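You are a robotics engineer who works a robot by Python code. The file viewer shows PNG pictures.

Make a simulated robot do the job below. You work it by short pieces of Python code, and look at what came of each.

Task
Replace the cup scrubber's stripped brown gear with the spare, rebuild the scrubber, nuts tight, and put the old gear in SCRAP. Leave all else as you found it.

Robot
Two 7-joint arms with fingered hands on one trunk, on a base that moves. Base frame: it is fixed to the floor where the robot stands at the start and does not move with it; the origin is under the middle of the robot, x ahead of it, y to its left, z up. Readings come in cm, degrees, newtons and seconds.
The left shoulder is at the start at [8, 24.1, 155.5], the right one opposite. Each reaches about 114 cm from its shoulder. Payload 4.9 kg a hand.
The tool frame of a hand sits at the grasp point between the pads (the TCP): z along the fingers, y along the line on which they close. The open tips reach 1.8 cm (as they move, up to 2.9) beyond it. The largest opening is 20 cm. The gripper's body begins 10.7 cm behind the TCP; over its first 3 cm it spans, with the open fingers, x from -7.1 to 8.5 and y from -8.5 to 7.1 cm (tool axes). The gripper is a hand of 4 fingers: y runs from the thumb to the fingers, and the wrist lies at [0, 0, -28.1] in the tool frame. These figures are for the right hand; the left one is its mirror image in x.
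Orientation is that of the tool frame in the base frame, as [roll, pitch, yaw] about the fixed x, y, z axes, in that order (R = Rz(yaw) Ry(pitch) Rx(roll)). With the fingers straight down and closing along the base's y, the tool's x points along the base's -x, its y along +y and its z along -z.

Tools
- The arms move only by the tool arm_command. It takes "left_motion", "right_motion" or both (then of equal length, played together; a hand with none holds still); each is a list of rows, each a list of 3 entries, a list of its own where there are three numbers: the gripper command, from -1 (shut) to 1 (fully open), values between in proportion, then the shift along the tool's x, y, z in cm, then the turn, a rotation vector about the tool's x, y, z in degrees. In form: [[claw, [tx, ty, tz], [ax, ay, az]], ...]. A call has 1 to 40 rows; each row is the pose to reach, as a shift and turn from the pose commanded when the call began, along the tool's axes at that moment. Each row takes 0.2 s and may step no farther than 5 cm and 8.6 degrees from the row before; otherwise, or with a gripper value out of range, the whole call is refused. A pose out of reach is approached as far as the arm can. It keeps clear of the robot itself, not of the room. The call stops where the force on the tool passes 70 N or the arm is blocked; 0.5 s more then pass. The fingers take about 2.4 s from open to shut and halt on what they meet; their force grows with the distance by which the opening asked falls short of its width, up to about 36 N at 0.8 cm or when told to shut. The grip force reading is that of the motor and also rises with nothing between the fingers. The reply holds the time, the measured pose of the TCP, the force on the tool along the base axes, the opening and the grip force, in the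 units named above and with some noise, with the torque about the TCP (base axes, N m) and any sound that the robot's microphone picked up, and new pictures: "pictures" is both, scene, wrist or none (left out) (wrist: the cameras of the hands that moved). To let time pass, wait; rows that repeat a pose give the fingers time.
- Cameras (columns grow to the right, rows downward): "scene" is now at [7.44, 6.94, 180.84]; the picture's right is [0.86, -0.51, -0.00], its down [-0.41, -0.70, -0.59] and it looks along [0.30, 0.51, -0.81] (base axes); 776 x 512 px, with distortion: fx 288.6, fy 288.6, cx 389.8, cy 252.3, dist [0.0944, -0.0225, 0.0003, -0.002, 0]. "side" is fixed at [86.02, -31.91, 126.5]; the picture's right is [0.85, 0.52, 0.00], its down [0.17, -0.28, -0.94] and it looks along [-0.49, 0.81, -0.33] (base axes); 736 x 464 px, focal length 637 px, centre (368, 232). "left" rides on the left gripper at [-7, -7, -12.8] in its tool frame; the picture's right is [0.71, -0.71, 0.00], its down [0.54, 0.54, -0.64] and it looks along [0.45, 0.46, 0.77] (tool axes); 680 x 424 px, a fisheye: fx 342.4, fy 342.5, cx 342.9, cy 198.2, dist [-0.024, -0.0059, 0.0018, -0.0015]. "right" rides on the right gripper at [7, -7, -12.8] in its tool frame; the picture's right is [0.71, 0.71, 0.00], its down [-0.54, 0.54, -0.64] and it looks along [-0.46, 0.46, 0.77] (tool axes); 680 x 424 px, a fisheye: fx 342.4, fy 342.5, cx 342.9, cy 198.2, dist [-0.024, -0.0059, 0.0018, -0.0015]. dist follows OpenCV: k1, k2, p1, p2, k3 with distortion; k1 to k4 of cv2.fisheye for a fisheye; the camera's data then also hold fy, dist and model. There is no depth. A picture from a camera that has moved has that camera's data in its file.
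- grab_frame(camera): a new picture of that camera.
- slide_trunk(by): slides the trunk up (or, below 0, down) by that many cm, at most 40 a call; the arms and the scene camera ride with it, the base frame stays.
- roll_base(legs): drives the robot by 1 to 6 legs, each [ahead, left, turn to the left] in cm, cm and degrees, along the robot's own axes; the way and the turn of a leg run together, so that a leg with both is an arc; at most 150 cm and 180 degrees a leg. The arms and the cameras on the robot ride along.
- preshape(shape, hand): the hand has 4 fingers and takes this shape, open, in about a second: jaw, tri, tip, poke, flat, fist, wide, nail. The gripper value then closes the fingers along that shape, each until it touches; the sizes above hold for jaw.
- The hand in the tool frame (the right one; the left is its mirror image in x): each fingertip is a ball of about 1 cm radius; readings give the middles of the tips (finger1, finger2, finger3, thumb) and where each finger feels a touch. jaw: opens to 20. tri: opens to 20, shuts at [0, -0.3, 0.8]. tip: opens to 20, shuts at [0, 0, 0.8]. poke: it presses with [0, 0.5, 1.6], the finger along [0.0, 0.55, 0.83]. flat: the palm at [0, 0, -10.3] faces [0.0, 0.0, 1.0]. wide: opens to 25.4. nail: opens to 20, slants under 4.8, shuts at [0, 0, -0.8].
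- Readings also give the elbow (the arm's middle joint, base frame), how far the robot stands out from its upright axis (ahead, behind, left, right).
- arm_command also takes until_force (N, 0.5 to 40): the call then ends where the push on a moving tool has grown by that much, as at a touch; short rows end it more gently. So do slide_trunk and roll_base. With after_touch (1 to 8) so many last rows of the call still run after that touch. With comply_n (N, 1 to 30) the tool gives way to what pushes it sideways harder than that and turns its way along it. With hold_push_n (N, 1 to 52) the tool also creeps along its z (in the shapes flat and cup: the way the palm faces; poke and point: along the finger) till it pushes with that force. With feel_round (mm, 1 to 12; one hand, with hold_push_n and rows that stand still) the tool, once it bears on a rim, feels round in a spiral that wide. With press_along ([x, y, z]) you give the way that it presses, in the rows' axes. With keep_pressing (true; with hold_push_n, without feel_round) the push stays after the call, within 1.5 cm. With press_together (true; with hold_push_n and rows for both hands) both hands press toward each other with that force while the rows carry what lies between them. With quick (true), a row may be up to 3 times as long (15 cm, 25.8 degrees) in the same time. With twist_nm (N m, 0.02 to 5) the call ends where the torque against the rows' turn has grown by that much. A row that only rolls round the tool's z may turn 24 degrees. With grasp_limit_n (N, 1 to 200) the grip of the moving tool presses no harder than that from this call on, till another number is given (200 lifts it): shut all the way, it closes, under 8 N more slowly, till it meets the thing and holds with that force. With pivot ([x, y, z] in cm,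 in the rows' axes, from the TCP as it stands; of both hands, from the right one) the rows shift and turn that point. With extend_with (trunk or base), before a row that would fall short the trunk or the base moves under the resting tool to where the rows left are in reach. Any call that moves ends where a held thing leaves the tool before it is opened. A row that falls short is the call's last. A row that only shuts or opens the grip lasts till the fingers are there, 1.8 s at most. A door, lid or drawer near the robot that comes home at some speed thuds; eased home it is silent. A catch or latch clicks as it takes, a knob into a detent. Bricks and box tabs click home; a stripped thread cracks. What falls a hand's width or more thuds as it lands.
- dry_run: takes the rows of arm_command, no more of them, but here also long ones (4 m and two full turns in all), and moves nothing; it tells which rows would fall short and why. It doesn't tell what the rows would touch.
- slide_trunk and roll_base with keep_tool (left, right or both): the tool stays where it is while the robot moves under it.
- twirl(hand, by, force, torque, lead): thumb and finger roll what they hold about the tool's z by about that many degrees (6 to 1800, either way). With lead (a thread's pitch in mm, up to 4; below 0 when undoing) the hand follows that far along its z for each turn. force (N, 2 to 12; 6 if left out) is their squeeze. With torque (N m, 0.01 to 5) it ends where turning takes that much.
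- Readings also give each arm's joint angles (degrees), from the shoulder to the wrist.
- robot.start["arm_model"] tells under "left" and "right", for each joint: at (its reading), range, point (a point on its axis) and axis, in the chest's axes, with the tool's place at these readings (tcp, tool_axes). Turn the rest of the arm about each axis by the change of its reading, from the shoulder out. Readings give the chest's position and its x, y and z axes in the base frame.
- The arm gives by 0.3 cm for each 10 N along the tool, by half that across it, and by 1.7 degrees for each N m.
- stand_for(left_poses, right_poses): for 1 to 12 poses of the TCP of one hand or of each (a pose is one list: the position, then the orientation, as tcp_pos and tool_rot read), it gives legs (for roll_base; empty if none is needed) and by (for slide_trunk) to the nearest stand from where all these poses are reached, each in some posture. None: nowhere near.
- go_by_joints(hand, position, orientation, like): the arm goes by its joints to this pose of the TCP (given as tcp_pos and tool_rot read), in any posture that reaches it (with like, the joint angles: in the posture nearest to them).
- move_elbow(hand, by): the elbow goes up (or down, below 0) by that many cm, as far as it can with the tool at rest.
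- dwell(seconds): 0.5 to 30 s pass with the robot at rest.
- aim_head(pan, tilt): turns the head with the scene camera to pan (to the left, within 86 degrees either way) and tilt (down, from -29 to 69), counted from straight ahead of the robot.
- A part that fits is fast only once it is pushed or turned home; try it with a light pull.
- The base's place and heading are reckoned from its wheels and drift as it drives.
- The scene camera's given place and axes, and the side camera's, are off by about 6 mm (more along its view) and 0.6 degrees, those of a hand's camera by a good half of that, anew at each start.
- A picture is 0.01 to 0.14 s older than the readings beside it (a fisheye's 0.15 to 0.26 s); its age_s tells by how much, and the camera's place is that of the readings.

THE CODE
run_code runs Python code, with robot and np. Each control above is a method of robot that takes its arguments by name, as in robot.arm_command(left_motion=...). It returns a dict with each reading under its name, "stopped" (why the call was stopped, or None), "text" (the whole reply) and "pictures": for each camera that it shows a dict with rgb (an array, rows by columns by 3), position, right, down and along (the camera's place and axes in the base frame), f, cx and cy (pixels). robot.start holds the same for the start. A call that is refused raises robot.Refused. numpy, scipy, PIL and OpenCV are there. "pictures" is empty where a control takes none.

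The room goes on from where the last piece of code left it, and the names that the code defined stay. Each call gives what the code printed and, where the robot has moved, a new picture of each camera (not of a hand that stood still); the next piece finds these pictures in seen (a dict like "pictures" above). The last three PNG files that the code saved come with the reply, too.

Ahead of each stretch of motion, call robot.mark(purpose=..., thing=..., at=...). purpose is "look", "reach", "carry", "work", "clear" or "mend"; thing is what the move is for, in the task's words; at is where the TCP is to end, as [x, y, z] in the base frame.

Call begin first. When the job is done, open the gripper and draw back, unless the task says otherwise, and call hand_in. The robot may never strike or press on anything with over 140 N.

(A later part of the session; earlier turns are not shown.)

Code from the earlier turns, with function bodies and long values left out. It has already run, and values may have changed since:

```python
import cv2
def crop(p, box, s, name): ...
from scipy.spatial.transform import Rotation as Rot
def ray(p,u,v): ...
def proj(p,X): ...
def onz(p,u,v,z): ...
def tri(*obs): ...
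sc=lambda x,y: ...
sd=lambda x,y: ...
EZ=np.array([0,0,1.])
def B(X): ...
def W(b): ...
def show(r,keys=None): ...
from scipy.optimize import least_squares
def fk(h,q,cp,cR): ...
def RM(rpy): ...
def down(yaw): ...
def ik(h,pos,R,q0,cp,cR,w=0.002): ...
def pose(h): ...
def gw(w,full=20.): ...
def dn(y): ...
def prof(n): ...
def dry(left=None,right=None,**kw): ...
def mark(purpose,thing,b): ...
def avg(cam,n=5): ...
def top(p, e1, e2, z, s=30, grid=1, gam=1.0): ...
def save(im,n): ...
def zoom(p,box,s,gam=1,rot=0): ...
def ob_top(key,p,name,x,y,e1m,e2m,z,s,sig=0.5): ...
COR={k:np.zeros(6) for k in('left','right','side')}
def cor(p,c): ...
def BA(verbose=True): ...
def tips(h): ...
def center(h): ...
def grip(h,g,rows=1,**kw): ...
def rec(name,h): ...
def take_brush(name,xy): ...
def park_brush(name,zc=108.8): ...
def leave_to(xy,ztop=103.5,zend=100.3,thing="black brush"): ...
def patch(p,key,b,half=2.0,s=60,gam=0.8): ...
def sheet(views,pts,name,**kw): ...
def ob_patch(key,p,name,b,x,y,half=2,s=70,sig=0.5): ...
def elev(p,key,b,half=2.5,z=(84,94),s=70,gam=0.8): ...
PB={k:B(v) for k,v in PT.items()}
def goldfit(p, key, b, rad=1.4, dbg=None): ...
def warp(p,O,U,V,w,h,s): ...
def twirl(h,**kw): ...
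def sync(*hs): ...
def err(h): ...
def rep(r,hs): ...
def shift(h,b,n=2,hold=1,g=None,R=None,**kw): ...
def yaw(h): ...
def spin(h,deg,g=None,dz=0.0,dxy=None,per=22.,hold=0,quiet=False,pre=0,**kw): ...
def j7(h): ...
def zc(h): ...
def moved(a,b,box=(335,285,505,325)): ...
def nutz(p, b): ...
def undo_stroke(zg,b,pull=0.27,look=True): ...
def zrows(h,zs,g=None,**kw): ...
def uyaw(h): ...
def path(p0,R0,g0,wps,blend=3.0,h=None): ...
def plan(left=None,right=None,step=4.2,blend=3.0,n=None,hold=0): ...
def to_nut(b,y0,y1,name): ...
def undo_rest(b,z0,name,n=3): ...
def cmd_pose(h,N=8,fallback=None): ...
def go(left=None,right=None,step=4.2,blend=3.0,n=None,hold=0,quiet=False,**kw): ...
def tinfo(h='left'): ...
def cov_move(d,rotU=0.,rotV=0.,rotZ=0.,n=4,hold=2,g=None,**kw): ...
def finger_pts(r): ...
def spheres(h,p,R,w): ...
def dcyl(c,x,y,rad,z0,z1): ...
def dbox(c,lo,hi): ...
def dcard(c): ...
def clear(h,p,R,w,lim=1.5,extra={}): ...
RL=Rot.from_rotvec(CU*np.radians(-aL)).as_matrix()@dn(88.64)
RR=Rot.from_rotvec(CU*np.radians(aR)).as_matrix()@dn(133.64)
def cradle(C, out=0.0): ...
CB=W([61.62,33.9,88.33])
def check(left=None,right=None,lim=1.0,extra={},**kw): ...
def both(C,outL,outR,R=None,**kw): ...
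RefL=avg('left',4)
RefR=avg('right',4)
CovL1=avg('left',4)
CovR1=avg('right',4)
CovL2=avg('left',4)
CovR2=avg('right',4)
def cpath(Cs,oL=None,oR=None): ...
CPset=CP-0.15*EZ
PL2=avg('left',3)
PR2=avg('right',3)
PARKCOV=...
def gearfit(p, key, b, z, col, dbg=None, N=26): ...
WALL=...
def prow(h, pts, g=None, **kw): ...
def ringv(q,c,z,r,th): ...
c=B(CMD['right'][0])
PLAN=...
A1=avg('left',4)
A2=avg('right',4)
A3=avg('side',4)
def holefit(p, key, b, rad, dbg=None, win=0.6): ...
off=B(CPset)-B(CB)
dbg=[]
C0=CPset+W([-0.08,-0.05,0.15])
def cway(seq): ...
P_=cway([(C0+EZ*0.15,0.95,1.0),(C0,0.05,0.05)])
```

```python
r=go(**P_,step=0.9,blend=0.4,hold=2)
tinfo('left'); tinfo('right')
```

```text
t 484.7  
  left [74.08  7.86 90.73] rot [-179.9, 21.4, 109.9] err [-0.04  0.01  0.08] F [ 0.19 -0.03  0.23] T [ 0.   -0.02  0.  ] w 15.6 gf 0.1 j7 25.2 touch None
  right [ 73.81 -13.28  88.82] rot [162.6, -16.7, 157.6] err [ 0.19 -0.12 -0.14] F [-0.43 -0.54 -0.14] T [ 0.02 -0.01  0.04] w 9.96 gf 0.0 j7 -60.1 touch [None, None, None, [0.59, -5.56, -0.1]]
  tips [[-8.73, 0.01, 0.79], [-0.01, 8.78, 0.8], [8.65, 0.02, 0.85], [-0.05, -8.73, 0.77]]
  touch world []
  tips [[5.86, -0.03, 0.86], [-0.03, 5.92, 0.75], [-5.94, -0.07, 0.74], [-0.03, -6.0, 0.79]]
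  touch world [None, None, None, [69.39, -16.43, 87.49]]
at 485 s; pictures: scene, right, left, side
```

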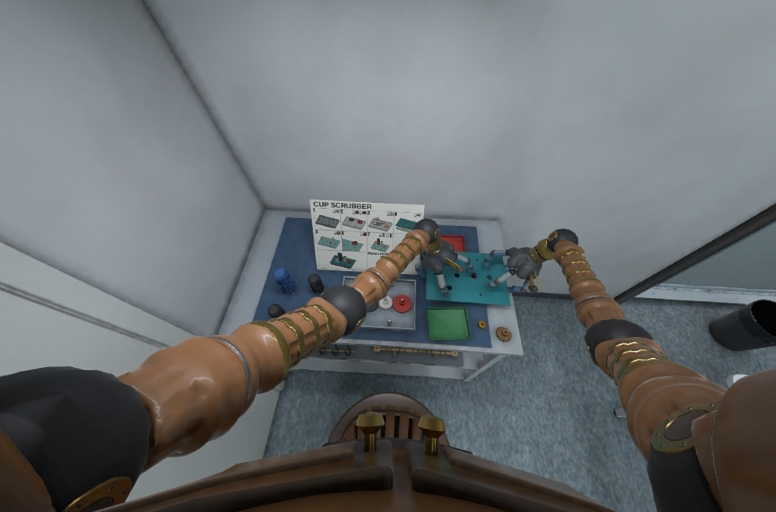

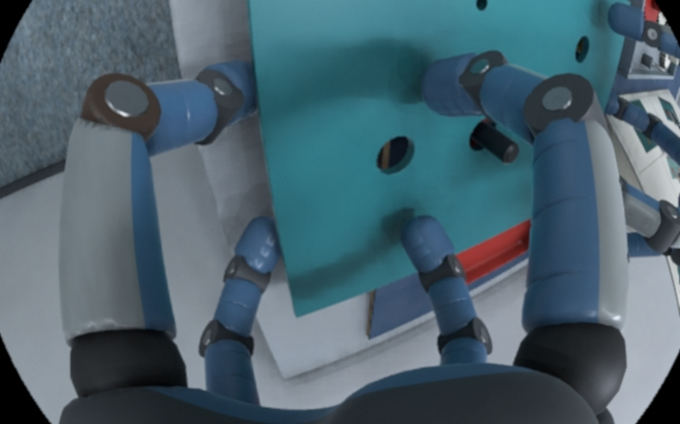

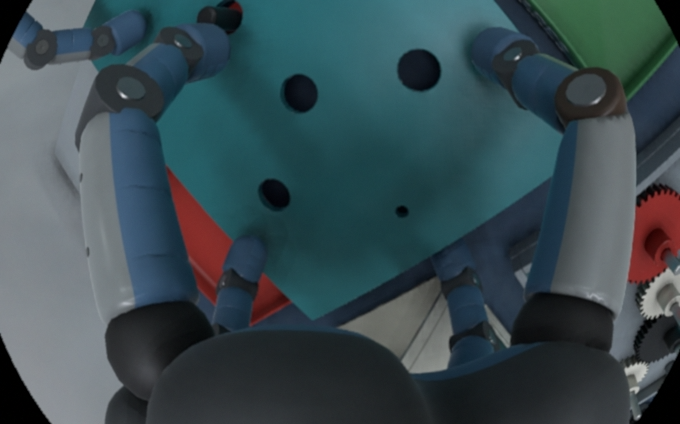

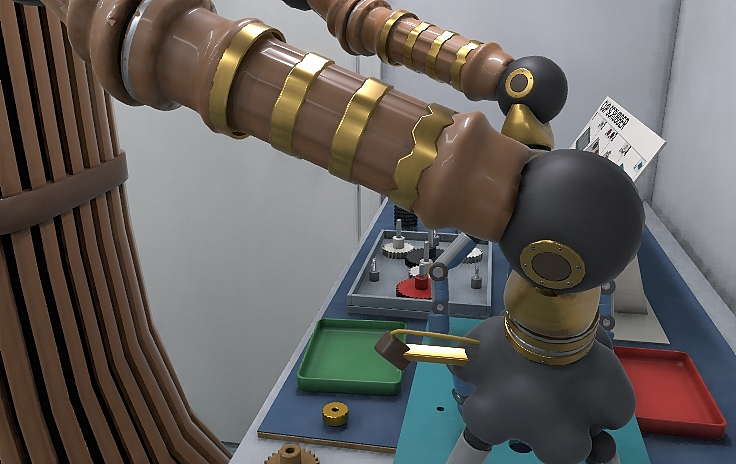

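```python
r=go(**cway([(C0,-0.5,-0.35)]),n=3,hold=2)
tinfo('left'); tinfo('right')
```

```text
t 486.1  
  left [74.2   7.19 90.61] rot [-179.9, 21.3, 109.9] err [ 0.09 -0.11 -0.04] F [ 0.45  2.58 -0.18] T [ 0.08 -0.01 -0.01] w 15.76 gf 0.0 j7 25.2 touch [None, None, [8.39, -0.05, 0.17], None]
  right [ 73.63 -12.95  88.87] rot [162.6, -16.7, 157.6] err [-0.01 -0.19 -0.09] F [-0.44 -3.54 -0.49] T [-0.05 -0.01  0.04] w 9.92 gf 0.0 j7 -59.5 touch [None, None, [-5.94, 0.44, -0.22], [0.65, -5.75, -0.08]]
  tips [[-8.73, 0.01, 0.79], [-0.01, 8.78, 0.8], [9.09, 0.01, 0.84], [-0.05, -8.73, 0.77]]
  touch world [None, None, [74.34, 14.94, 87.4], None]
  tips [[5.86, -0.03, 0.86], [-0.03, 5.92, 0.75], [-5.97, -0.01, 0.72], [-0.03, -6.0, 0.79]]
  touch world [None, None, [78.05, -16.69, 87.49], [69.03, -16.18, 87.48]]
at 486 s; pictures: scene, left, side
```

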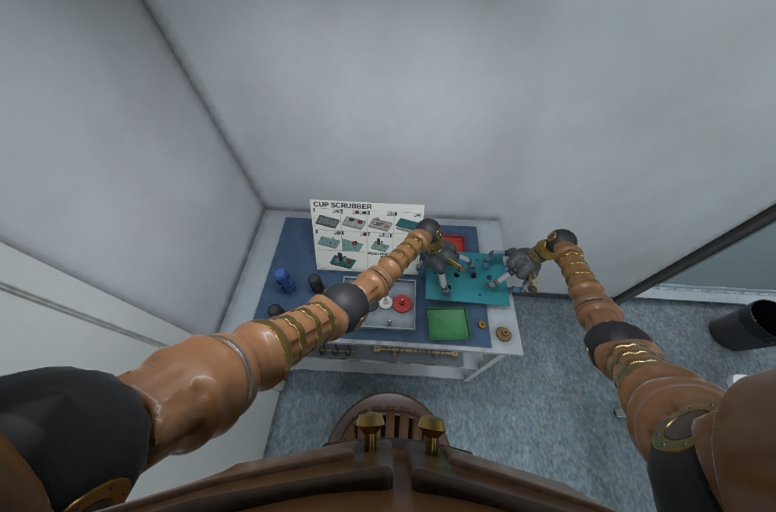

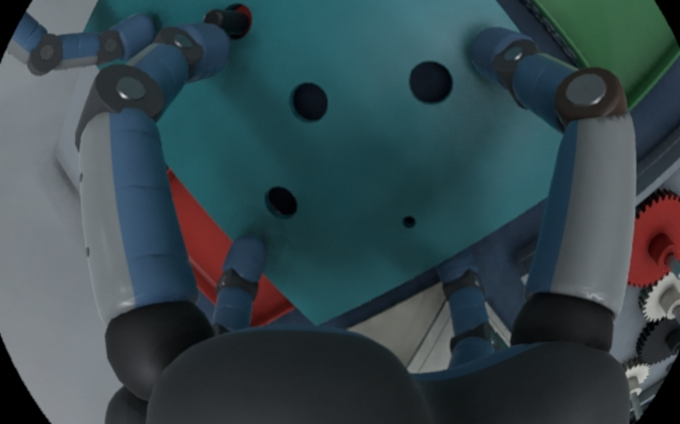

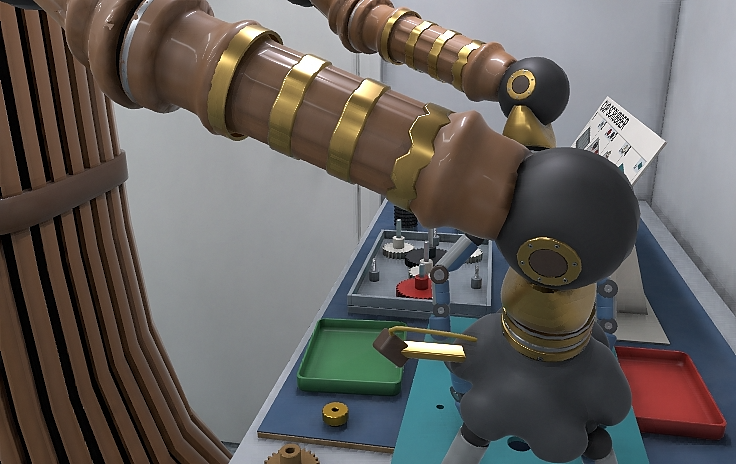

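```python
mark('carry','cover',B(cradle(CB,-0.4)[1]))
OL,OR=-0.62,-0.46
r=go(**cway([(C0+EZ*0.3,OL,OR),(C0+EZ*1.3,OL,OR)]),n=4,blend=0.1,hold=2)
tinfo('left'); tinfo('right')
A1=avg('left',4); A2=avg('right',4)
save(np.vstack([np.hstack([A1['rgb'],A2['rgb']]),np.hstack([CovL1['rgb'],CovR1['rgb']])]),'a1.png')
```

```text
t 487.8  
  left [74.15  7.24 91.84] rot [-179.8, 21.3, 109.9] err [ 0.04  0.07 -0.11] F [ 0.47  5.19 -1.89] T [0.03 0.03 0.  ] w 15.68 gf 0.0 j7 26.2 touch [None, None, [8.35, 0.06, 0.16], None]
  right [ 73.54 -12.86  90.14] rot [162.7, -16.7, 157.7] err [-0.09 -0.22 -0.12] F [-0.63 -4.66 -1.88] T [-0.    0.02  0.13] w 9.93 gf 0.1 j7 -57.7 touch [None, None, [-5.99, 0.46, -0.28], [0.44, -5.7, -0.06]]
  tips [[-8.73, 0.01, 0.79], [-0.01, 8.78, 0.8], [8.88, -0.02, 0.85], [0.01, -8.85, 0.85]]
  touch world [None, None, [74.39, 14.96, 88.66], None]
  tips [[5.86, -0.03, 0.86], [-0.03, 5.92, 0.75], [-5.97, -0.01, 0.72], [-0.03, -6.0, 0.79]]
  touch world [None, None, [78.03, -16.64, 88.81], [69.13, -16.2, 88.7]]
at 488 s; pictures: scene, right, left, side, a1.png
```

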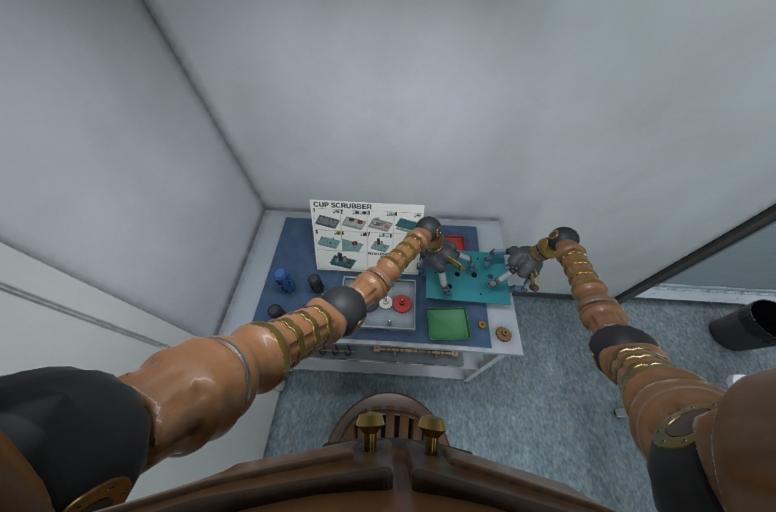

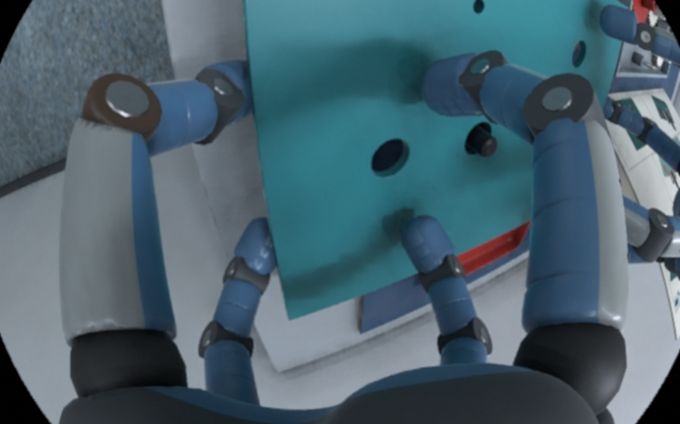

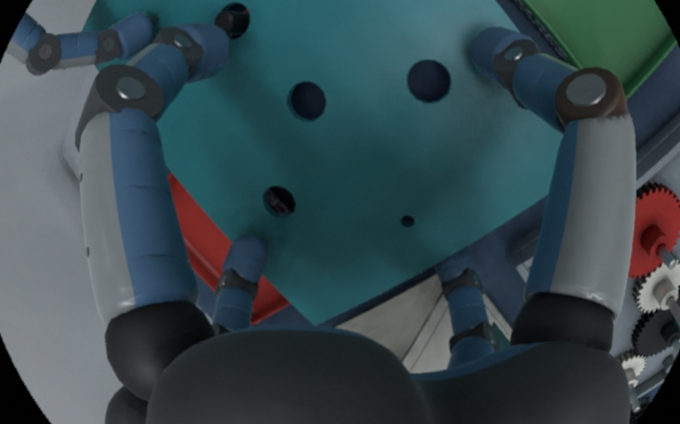

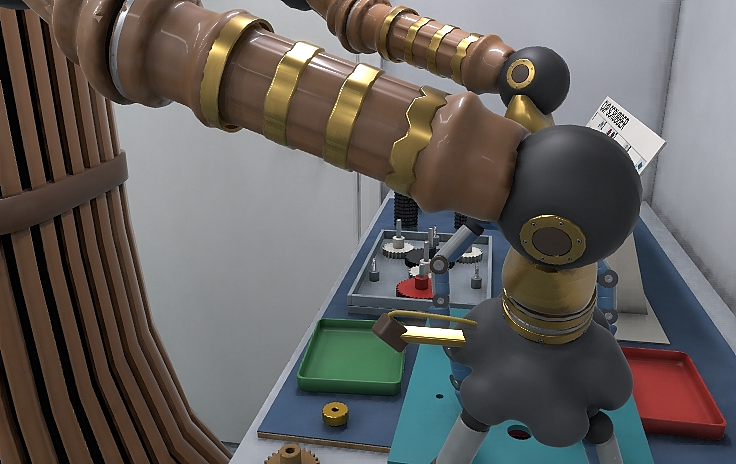

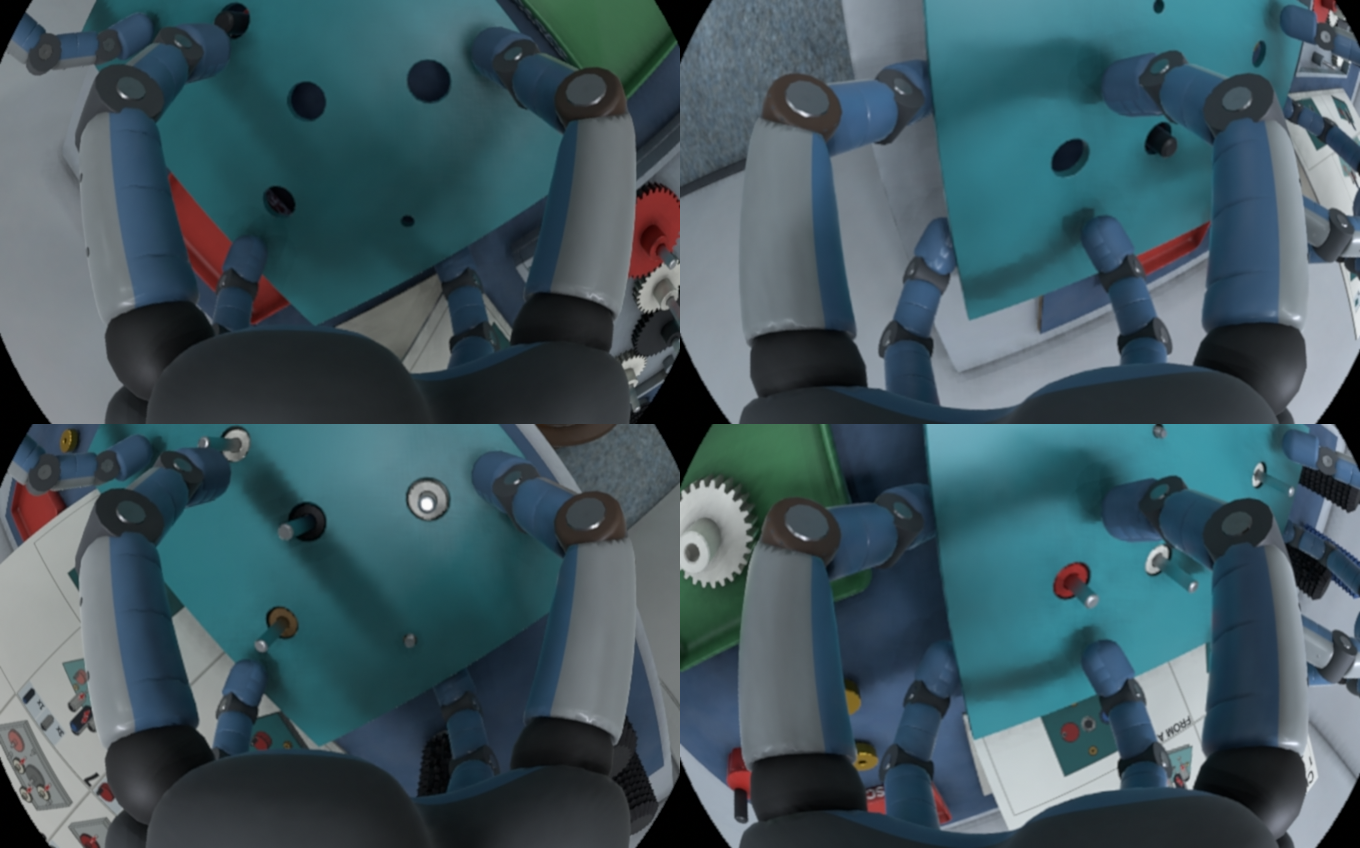

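```python
P_=cpath([C0+EZ*5.0,CB+W([6,-33.5,7.6]),CB+W([3,-20,8.2]),CB+W([0,-1.0,8.2]),CB+EZ*5.5])
check(**P_,lim=1.5,step=1.7,blend=2.0); dry(**P_,step=1.7,blend=2.0)
```

```text
31 rows; near: {} hand-hand 6.2
31 rows; every row is in reach
left fingertips at the last pose, as now bent (base frame): [[45.4, 53.3, 99.4], [50.8, 64.0, 96.1], [39.7, 68.8, 92.9], [34.3, 58.0, 96.1]]
right fingertips at the last pose, as now bent (base frame): [[43.9, 45.1, 96.1], [51.7, 47.9, 96.1], [54.4, 40.7, 92.7], [46.5, 37.8, 92.7]]
at 488 s; pictures: scene, side
```

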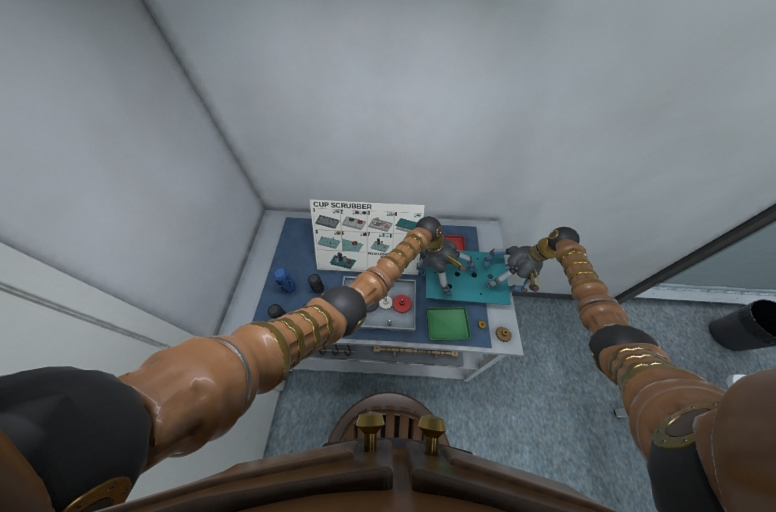

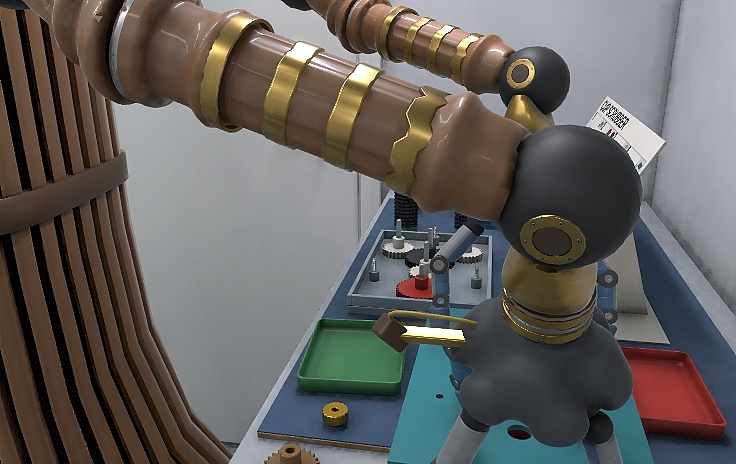

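```python
r=go(**P_,step=1.7,blend=2.0,hold=2)
tinfo('left'); tinfo('right')
A1=avg('left',4); A2=avg('right',4); A3=avg('side',4)
save(np.vstack([np.hstack([A1['rgb'],A2['rgb']]),np.hstack([CovL2['rgb'],CovR2['rgb']])]),'a1.png')
def covfit(pL,pR,z,name=None,keys=(('pM','pB','pC','nC'),('pK','pA','nA'))):
    dbg=[]
    for key,p,ks in(('left',pL,keys[0]),('right',pR,keys[1])):
        for k in ks:
            b=np.array([PB[k][0],PB[k][1],z]); f=holefit(p,key,b,0.36 if k[0]=='n' else 1.1,dbg); print(key,k,f,np.round(f[:2]-b[:2],2))
    return np.hstack(dbg)
a=covfit(A1,A2,88.75+5.5+0.1); print(); b=covfit(CovL2,CovR2,88.75+8.2); print(); c_=covfit(CovL1,CovR1,88.75+1)
save(np.vstack([a,b,c_]),'a2.png')
```

```text
t 494.5  
  left [61.91 41.89 96.73] rot [-179.8, 21.4, 110.0] err [ 0.1   0.24 -0.15] F [ 0.5   5.16 -1.95] T [-0.03 -0.02 -0.02] w 15.63 gf 0.0 j7 0.8 touch [None, None, [8.34, 0.0, 0.01], None]
  right [61.5  21.91 95.13] rot [162.8, -16.6, 157.6] err [ 0.17  0.07 -0.06] F [-0.6  -5.18 -2.42] T [ 0.03 -0.    0.07] w 9.92 gf 0.1 j7 -28.6 touch [None, None, [-6.0, 0.52, -0.27], [0.45, -5.73, -0.34]]
  tips [[-8.73, 0.01, 0.79], [-0.01, 8.78, 0.8], [8.82, -0.01, 0.84], [-0.04, -8.74, 0.83]]
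  touch world [None, None, [62.08, 49.65, 93.68], None]
  tips [[5.86, -0.03, 0.86], [-0.03, 5.92, 0.75], [-5.96, -0.1, 0.79], [0.03, -5.93, 0.82]]
  touch world [None, None, [66.03, 18.15, 93.81], [57.05, 18.45, 93.95]]
left pM [61.87 37.57  1.01] [0.12 0.23]
left pB [67.85 40.56  1.11] [ 0.29 -0.01]
left pC [56.36 41.11  1.11] [0.25 0.3 ]
left nC [62.39 46.33  0.37] [0.39 0.17]
right pK [61.36 24.95  1.13] [-0.07  0.43]
right pA [61.64 31.3   1.12] [0.04 0.57]
right nA [53.9  28.67  0.58] [ 0.17 -0.35]

left pM [61.74 37.33  1.03] [-0.01 -0.01]
left pB [67.68 40.48  1.11] [ 0.12 -0.09]
left pC [56.14 40.79  1.1 ] [ 0.03 -0.02]
left nC [62.03 46.17  0.38] [0.03 0.01]
right pK [61.54 24.81  1.14] [0.11 0.29]
right pA [61.53 30.76  0.72] [-0.07  0.03]
right nA [53.63 29.5   0.37] [-0.1   0.48]

left pM [61.7  37.37  1.09] [-0.05  0.03]
left pB [67.45 40.52  1.04] [-0.11 -0.05]
left pC [56.06 40.84  1.1 ] [-0.05  0.03]
left nC [61.98 46.21  0.42] [-0.02  0.05]
right pK [61.48 24.54  1.06] [0.05 0.02]
right pA [61.68 30.89  1.13] [0.08 0.16]
right nA [53.74 29.32  0.41] [0.01 0.3 ]
at 495 s; pictures: scene, right, left, side, a1.png, a2.png
```

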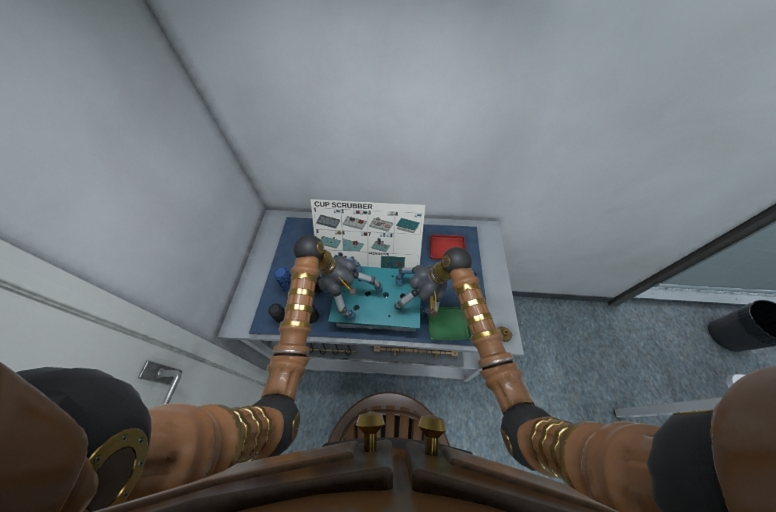

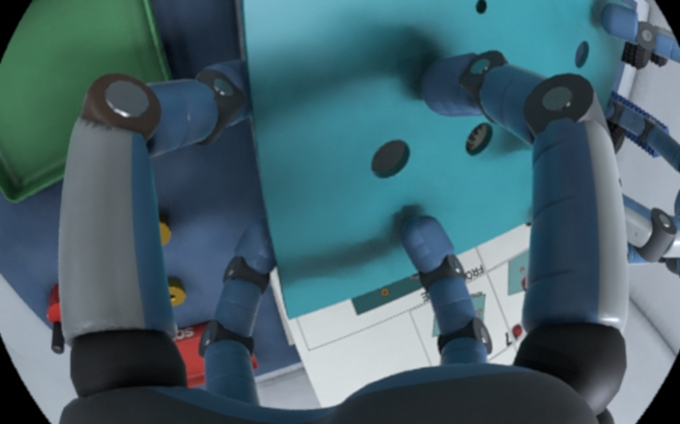

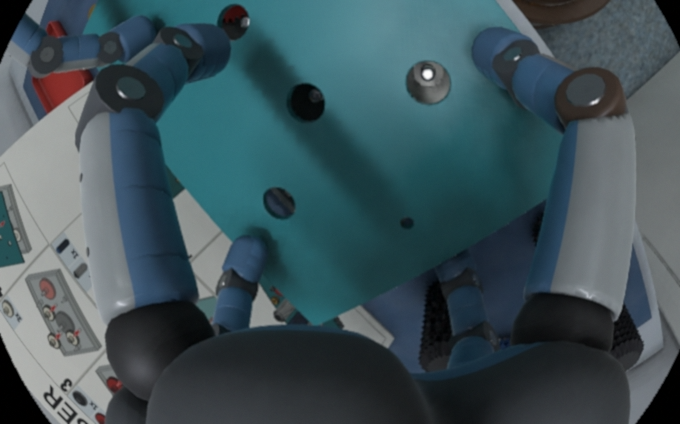

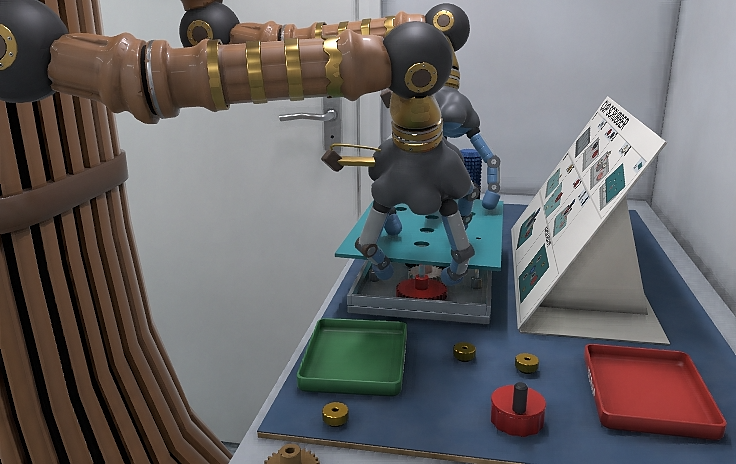

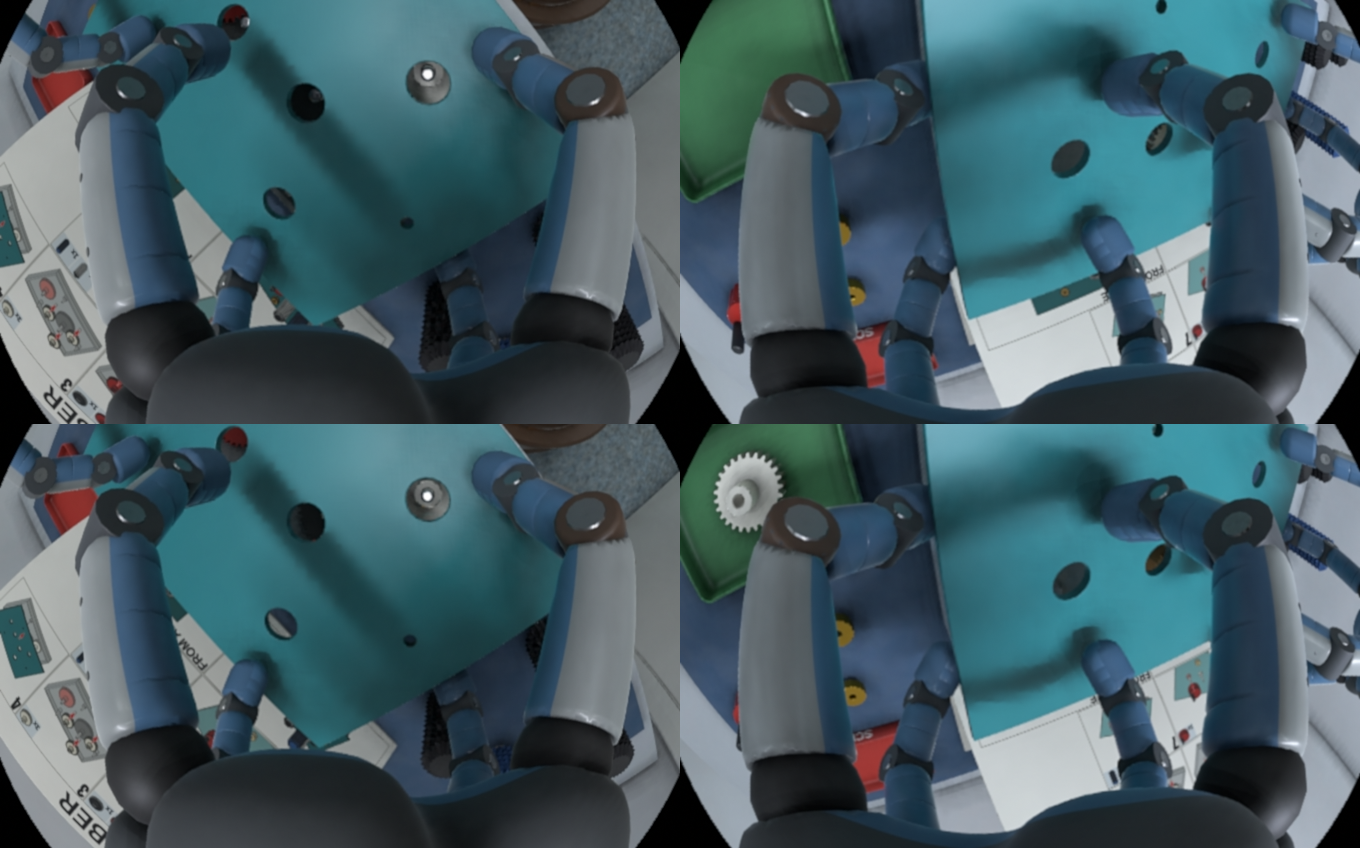

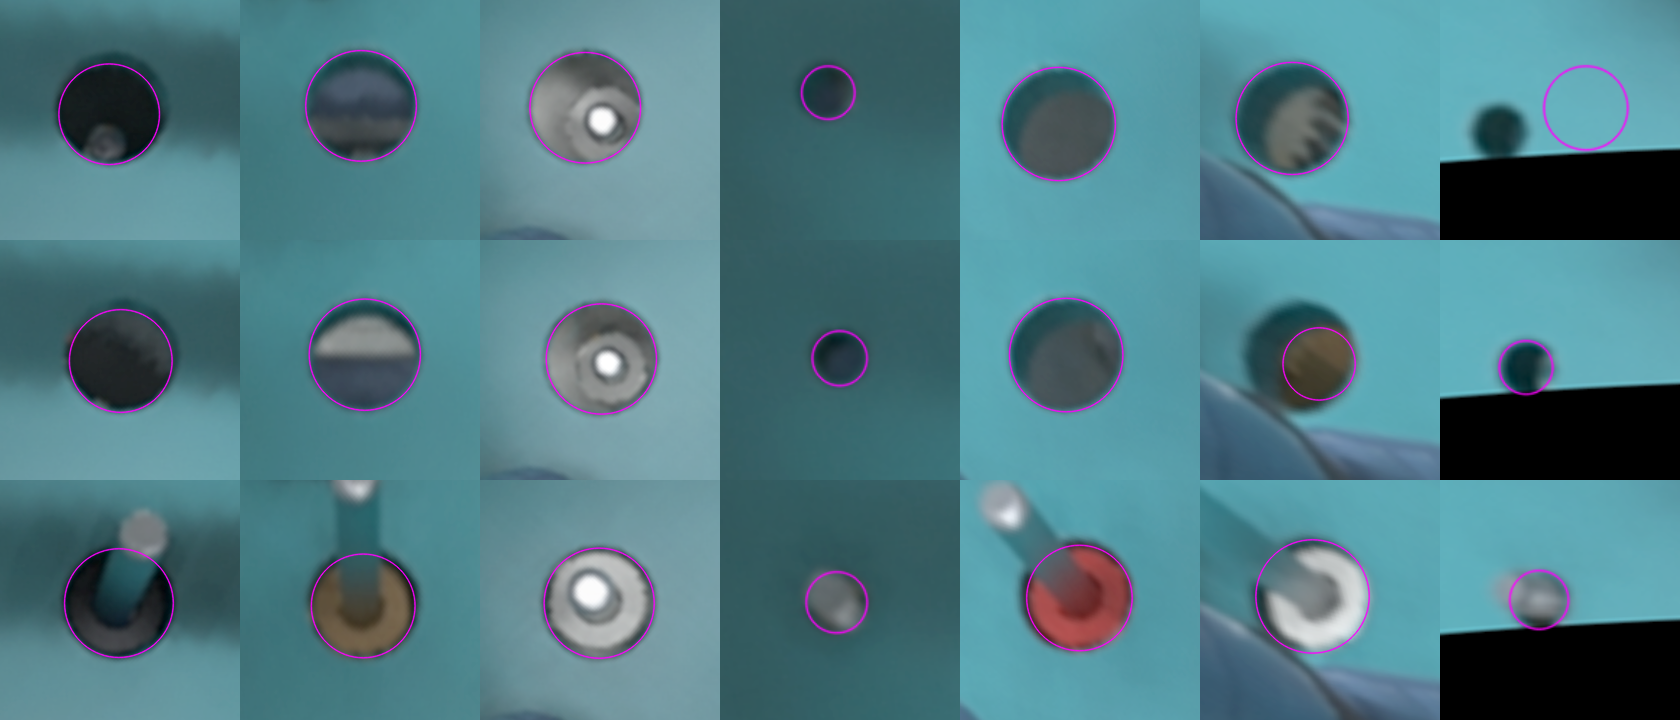

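```python
def crad2(C,th,oL,oR):
    Rz=Rot.from_euler('z',th,degrees=True).as_matrix(); pL,pR=cradle(C,oL)[0],cradle(C,oR)[1]
    return (C+Rz@(pL-C),Rz@RL,None),(C+Rz@(pR-C),Rz@RR,None)
def cw2(seq):
    w=[crad2(*s) for s in seq]; return dict(left=[a for a,b in w],right=[b for a,b in w])
TH=1.15; C1=CB+W([-0.05,-0.2,0])
r=go(**cw2([(C1+EZ*5.2,TH,OL,OR),(C1+EZ*2.55,TH,OL,OR)]),step=0.7,blend=0.15,hold=2)
tinfo('left'); tinfo('right')
A1=avg('left',5); A2=avg('right',5); A3=avg('side',4)
a=covfit(A1,A2,88.75+2.55+0.15)
save(np.vstack([a,c_]),'a2.png')
```

```text
t 496.6  
  left [61.68 41.84 93.88] rot [-179.6, 21.4, 111.1] err [ 0.08  0.39 -0.05] F [-0.15  4.85 -2.31] T [-0.01  0.   -0.03] w 15.65 gf 0.1 j7 0.5 touch [None, None, [8.16, 0.05, -0.04], None]
  right [61.63 21.58 92.11] rot [162.4, -16.8, 159.0] err [ 0.1  -0.05 -0.13] F [-0.22 -4.56 -2.35] T [ 0.01 -0.01  0.05] w 9.86 gf 0.0 j7 -29.9 touch [None, None, [-6.01, 0.44, -0.28], [0.5, -5.63, -0.32]]
  tips [[-8.73, 0.01, 0.79], [-0.01, 8.78, 0.8], [8.82, -0.01, 0.84], [-0.06, -8.84, 0.79]]
  touch world [None, None, [61.76, 49.45, 90.94], None]
  tips [[5.86, -0.03, 0.86], [-0.03, 5.92, 0.75], [-5.99, -0.05, 0.84], [0.03, -5.93, 0.82]]
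  touch world [None, None, [66.19, 17.88, 90.76], [57.3, 18.13, 90.92]]
left pM [61.74 37.33  1.11] [-0.01 -0.01]
left pB [67.5  40.51  1.11] [-0.06 -0.06]
left pC [56.06 40.79  1.11] [-0.05 -0.02]
left nC [61.89 46.12  0.35] [-0.11 -0.04]
right pK [61.62 24.57  1.13] [0.19 0.05]
right pA [61.78 30.89  1.11] [0.18 0.16]
right nA [53.77 29.33  0.37] [0.04 0.31]
at 497 s; pictures: scene, right, left, side, a2.png
```

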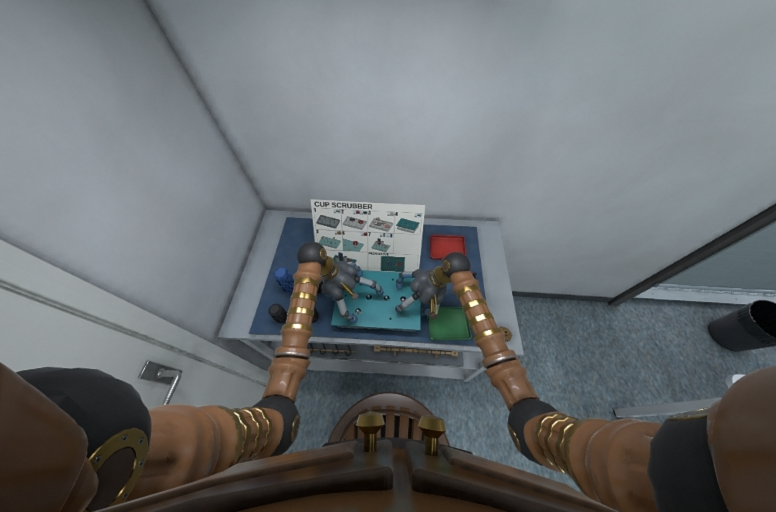

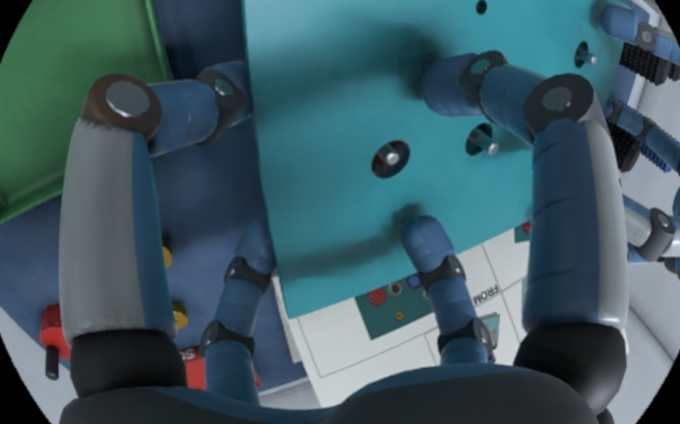

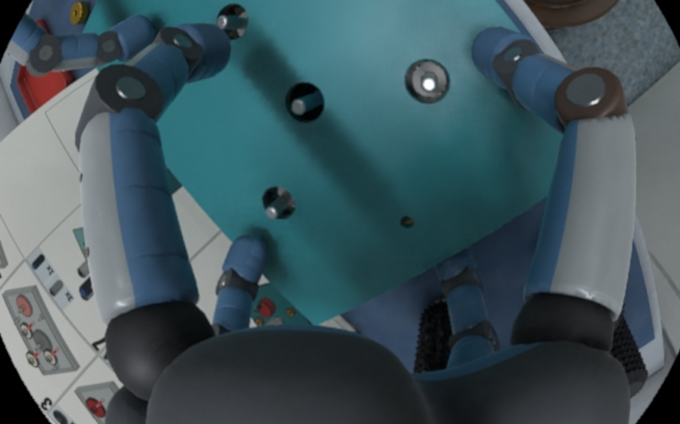

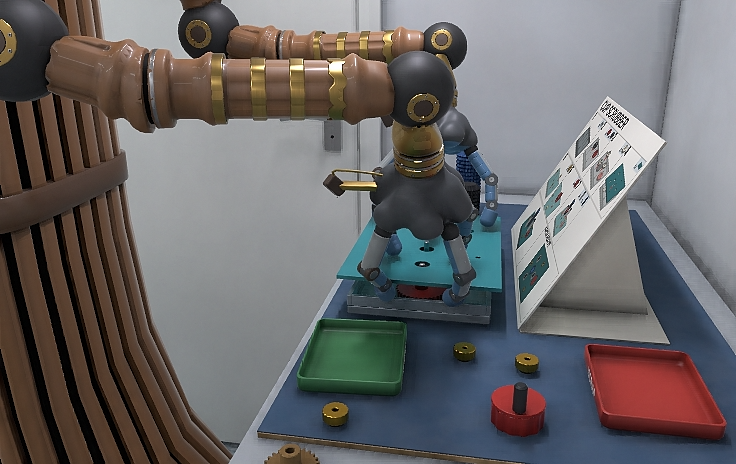

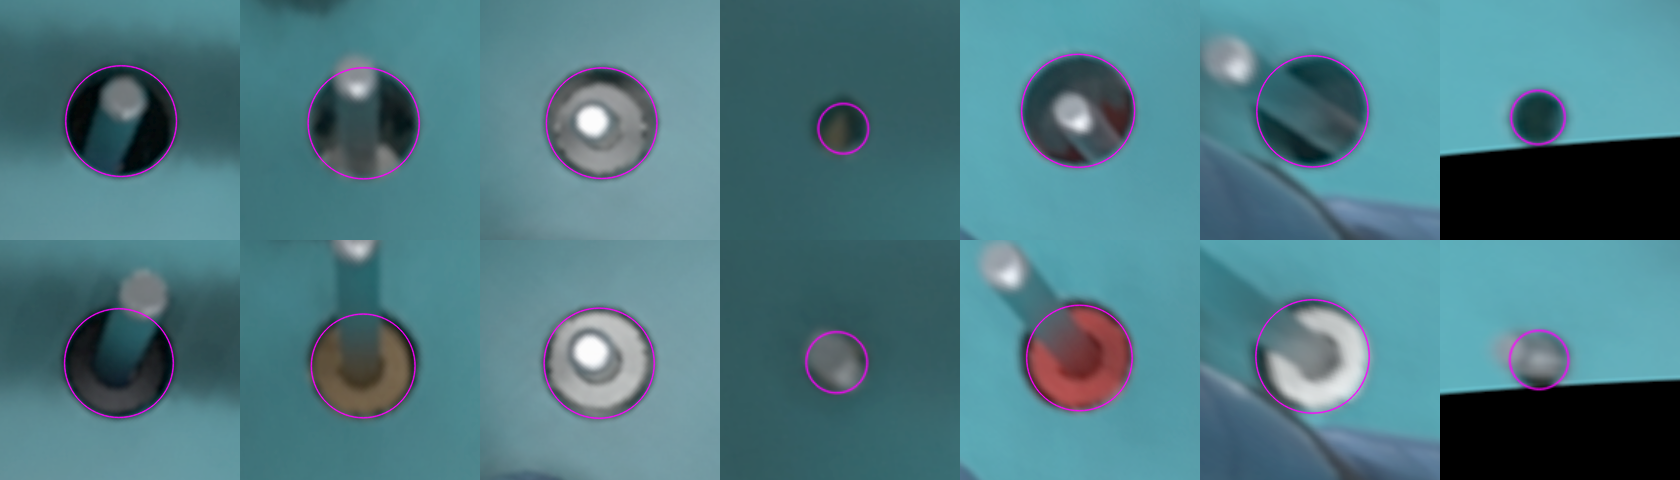

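```python
TH=0.8; C1=CB+W([-0.05,-0.18,0])
r=go(**cw2([(C1+EZ*2.35,TH,OL,OR),(C1+EZ*0.7,TH,OL,OR)]),step=0.3,blend=0.05,hold=2,until_force=2.5)
tinfo('left'); tinfo('right')
A1=avg('left',5); A2=avg('right',5); A3=avg('side',4)
zz=(B(pose('left')[0])[2]-B(cradle(CB,0)[0])[2]); print(zz)
a=covfit(A1,A2,88.75+zz+0.15)
save(np.vstack([a,c_]),'a2.png')
```

```text
t 499.3  
  left [61.66 41.86 92.04] rot [-179.6, 21.4, 111.0] err [ 0.01  0.39 -0.04] F [ 0.46  3.96 -1.92] T [-0.04 -0.02  0.01] w 15.64 gf 0.1 j7 -0.5 touch [None, None, [8.33, 0.04, -0.1], None]
  right [61.56 21.74 90.43] rot [162.5, -16.8, 158.5] err [0.11 0.09 0.04] F [-0.43 -3.55 -2.1 ] T [0.05 0.01 0.15] w 9.91 gf 0.0 j7 -30.7 touch [None, None, [-6.09, 0.51, -0.4], [0.48, -5.72, -0.38]]
  tips [[-8.73, 0.01, 0.79], [-0.01, 8.78, 0.8], [8.82, -0.01, 0.84], [-0.06, -8.84, 0.79]]
  touch world [None, None, [61.74, 49.65, 89.09], None]
  tips [[5.86, -0.03, 0.86], [-0.03, 5.92, 0.75], [-5.97, -0.15, 0.89], [0.02, -5.98, 0.77]]
  touch world [None, None, [66.2, 17.94, 89.18], [57.15, 18.23, 89.27]]
0.6600000000000108
left pM [61.89 37.37  1.11] [0.14 0.03]
left pB [67.76 40.55  1.13] [ 0.2  -0.02]
left pC [56.15 40.94  1.12] [0.04 0.13]
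left nC [62.16 46.34  0.41] [0.16 0.18]
right pK [61.53 24.93  1.12] [0.1  0.41]
right pA [61.72 31.33  1.15] [0.12 0.6 ]
right nA [53.6  28.86  0.22] [-0.13 -0.16]
at 499 s; pictures: scene, right, left, side, a2.png
```

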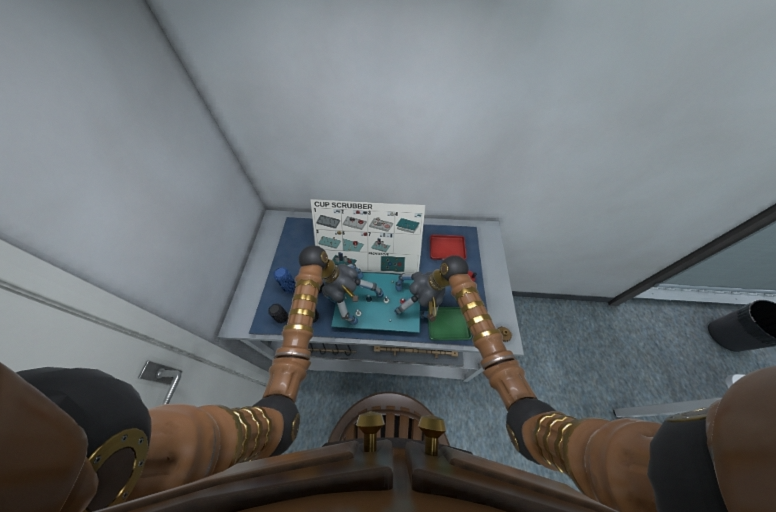

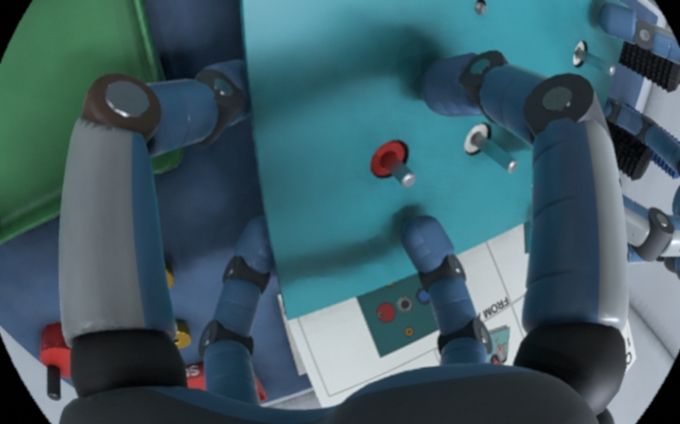

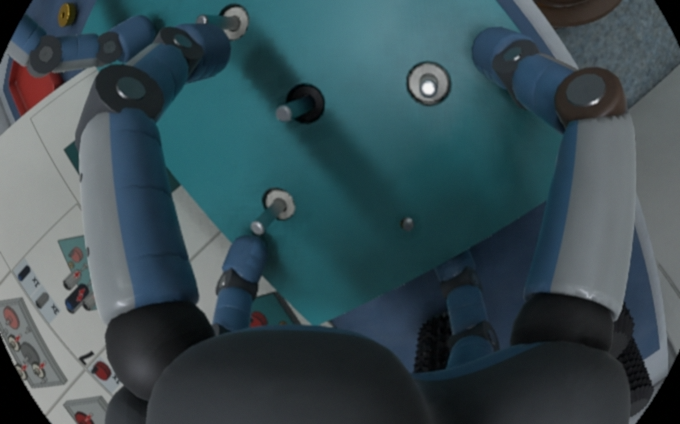

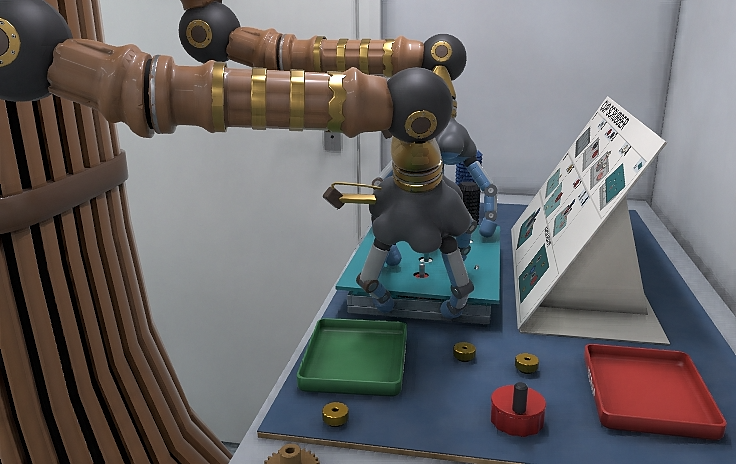

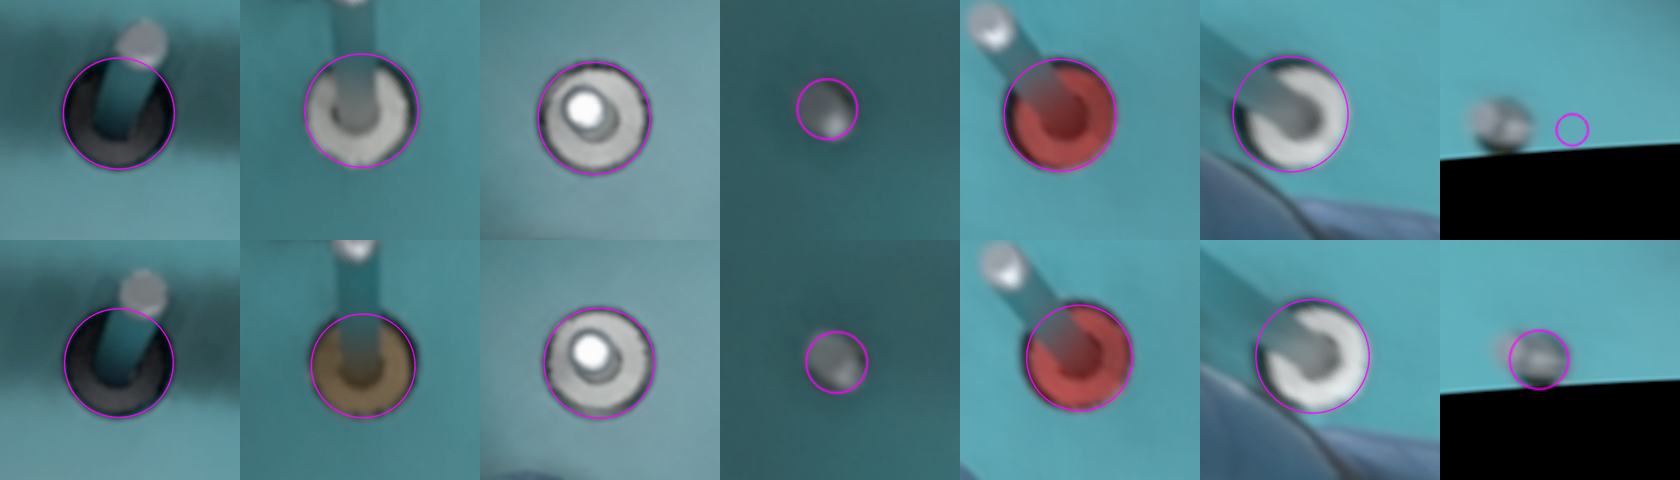

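```python
P_=cw2([(C1+W([0,-0.03,-0.5]),TH,OL+0.05,OR+0.05)])
check(**P_,lim=1.5,extra=WALL,step=0.3)
r=go(**P_,step=0.25,hold=2,until_force=2.5)
tinfo('left'); tinfo('right')
A1=avg('left',5); A2=avg('right',5); A3=avg('side',4)
zz=(B(pose('left')[0])[2]-B(cradle(CB,0)[0])[2]); print(zz)
a=covfit(A1,A2,88.75); print(); b=covfit(RefL,RefR,88.75)
save(np.vstack([a,b]),'a2.png')
```

```text
8 rows; near: {('left', 'pA'): 0.57, ('left', 'base'): 0.25, ('left', 'wall'): 0.04, ('right', 'base'): 0.25, ('right', 'mat'): 0.55, ('left', 'mat'): 0.75, ('right', 'green'): 1.31, ('right', 'bench'): 1.2, ('left', 'bench'): 1.4} hand-hand 6.2
t 501.8  
  left [61.6  41.74 90.95] rot [-179.6, 21.3, 111.1] err [-0.05  0.24  0.07] F [ 0.1   3.29 -1.07] T [ 0.03  0.01 -0.01] w 15.64 gf 0.0 j7 -0.9 touch [None, None, [8.21, 0.06, -0.12], None]
  right [61.45 21.59 89.06] rot [162.5, -16.6, 158.5] err [-0.    0.02 -0.13] F [-0.09 -1.76 -0.19] T [ 0.02 -0.02  0.07] w 9.82 gf 0.0 j7 -31.3 touch [None, None, None, [0.54, -5.71, -0.46]]
  tips [[-8.73, 0.01, 0.79], [-0.01, 8.78, 0.8], [8.82, -0.01, 0.84], [-0.01, -8.66, 0.77]]
  touch world [None, None, [61.69, 49.43, 88.08], None]
  tips [[5.86, -0.03, 0.86], [-0.03, 5.92, 0.75], [-5.94, -0.02, 0.78], [-0.02, -5.87, 0.8]]
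  touch world [None, None, None, [57.01, 18.1, 87.99]]
-0.4299999999999926
left pM [61.71 37.42  1.09] [-0.04  0.08]
left pB [67.56 40.57  1.12] [0. 0.]
left pC [56.11 40.93  1.14] [0.   0.12]
left nC [61.98 46.26  0.41] [-0.02  0.1 ]
right pK [61.33 24.61  1.13] [-0.1   0.09]
right pA [61.48 30.86  1.14] [-0.12  0.13]
right nA [53.57 29.16  0.36] [-0.16  0.14]

left pM [61.71 37.47  1.17] [-0.04  0.13]
left pB [67.5  40.71  1.09] [-0.06  0.14]
left pC [56.01 40.96  1.15] [-0.1   0.15]
left nC [61.95 46.37  0.45] [-0.05  0.21]
right pK [61.31 24.78  1.14] [-0.12  0.26]
right pA [61.46 31.14  1.2 ] [-0.14  0.41]
right nA [53.52 29.35  0.38] [-0.21  0.33]
at 502 s; pictures: scene, right, left, side, a2.png
```

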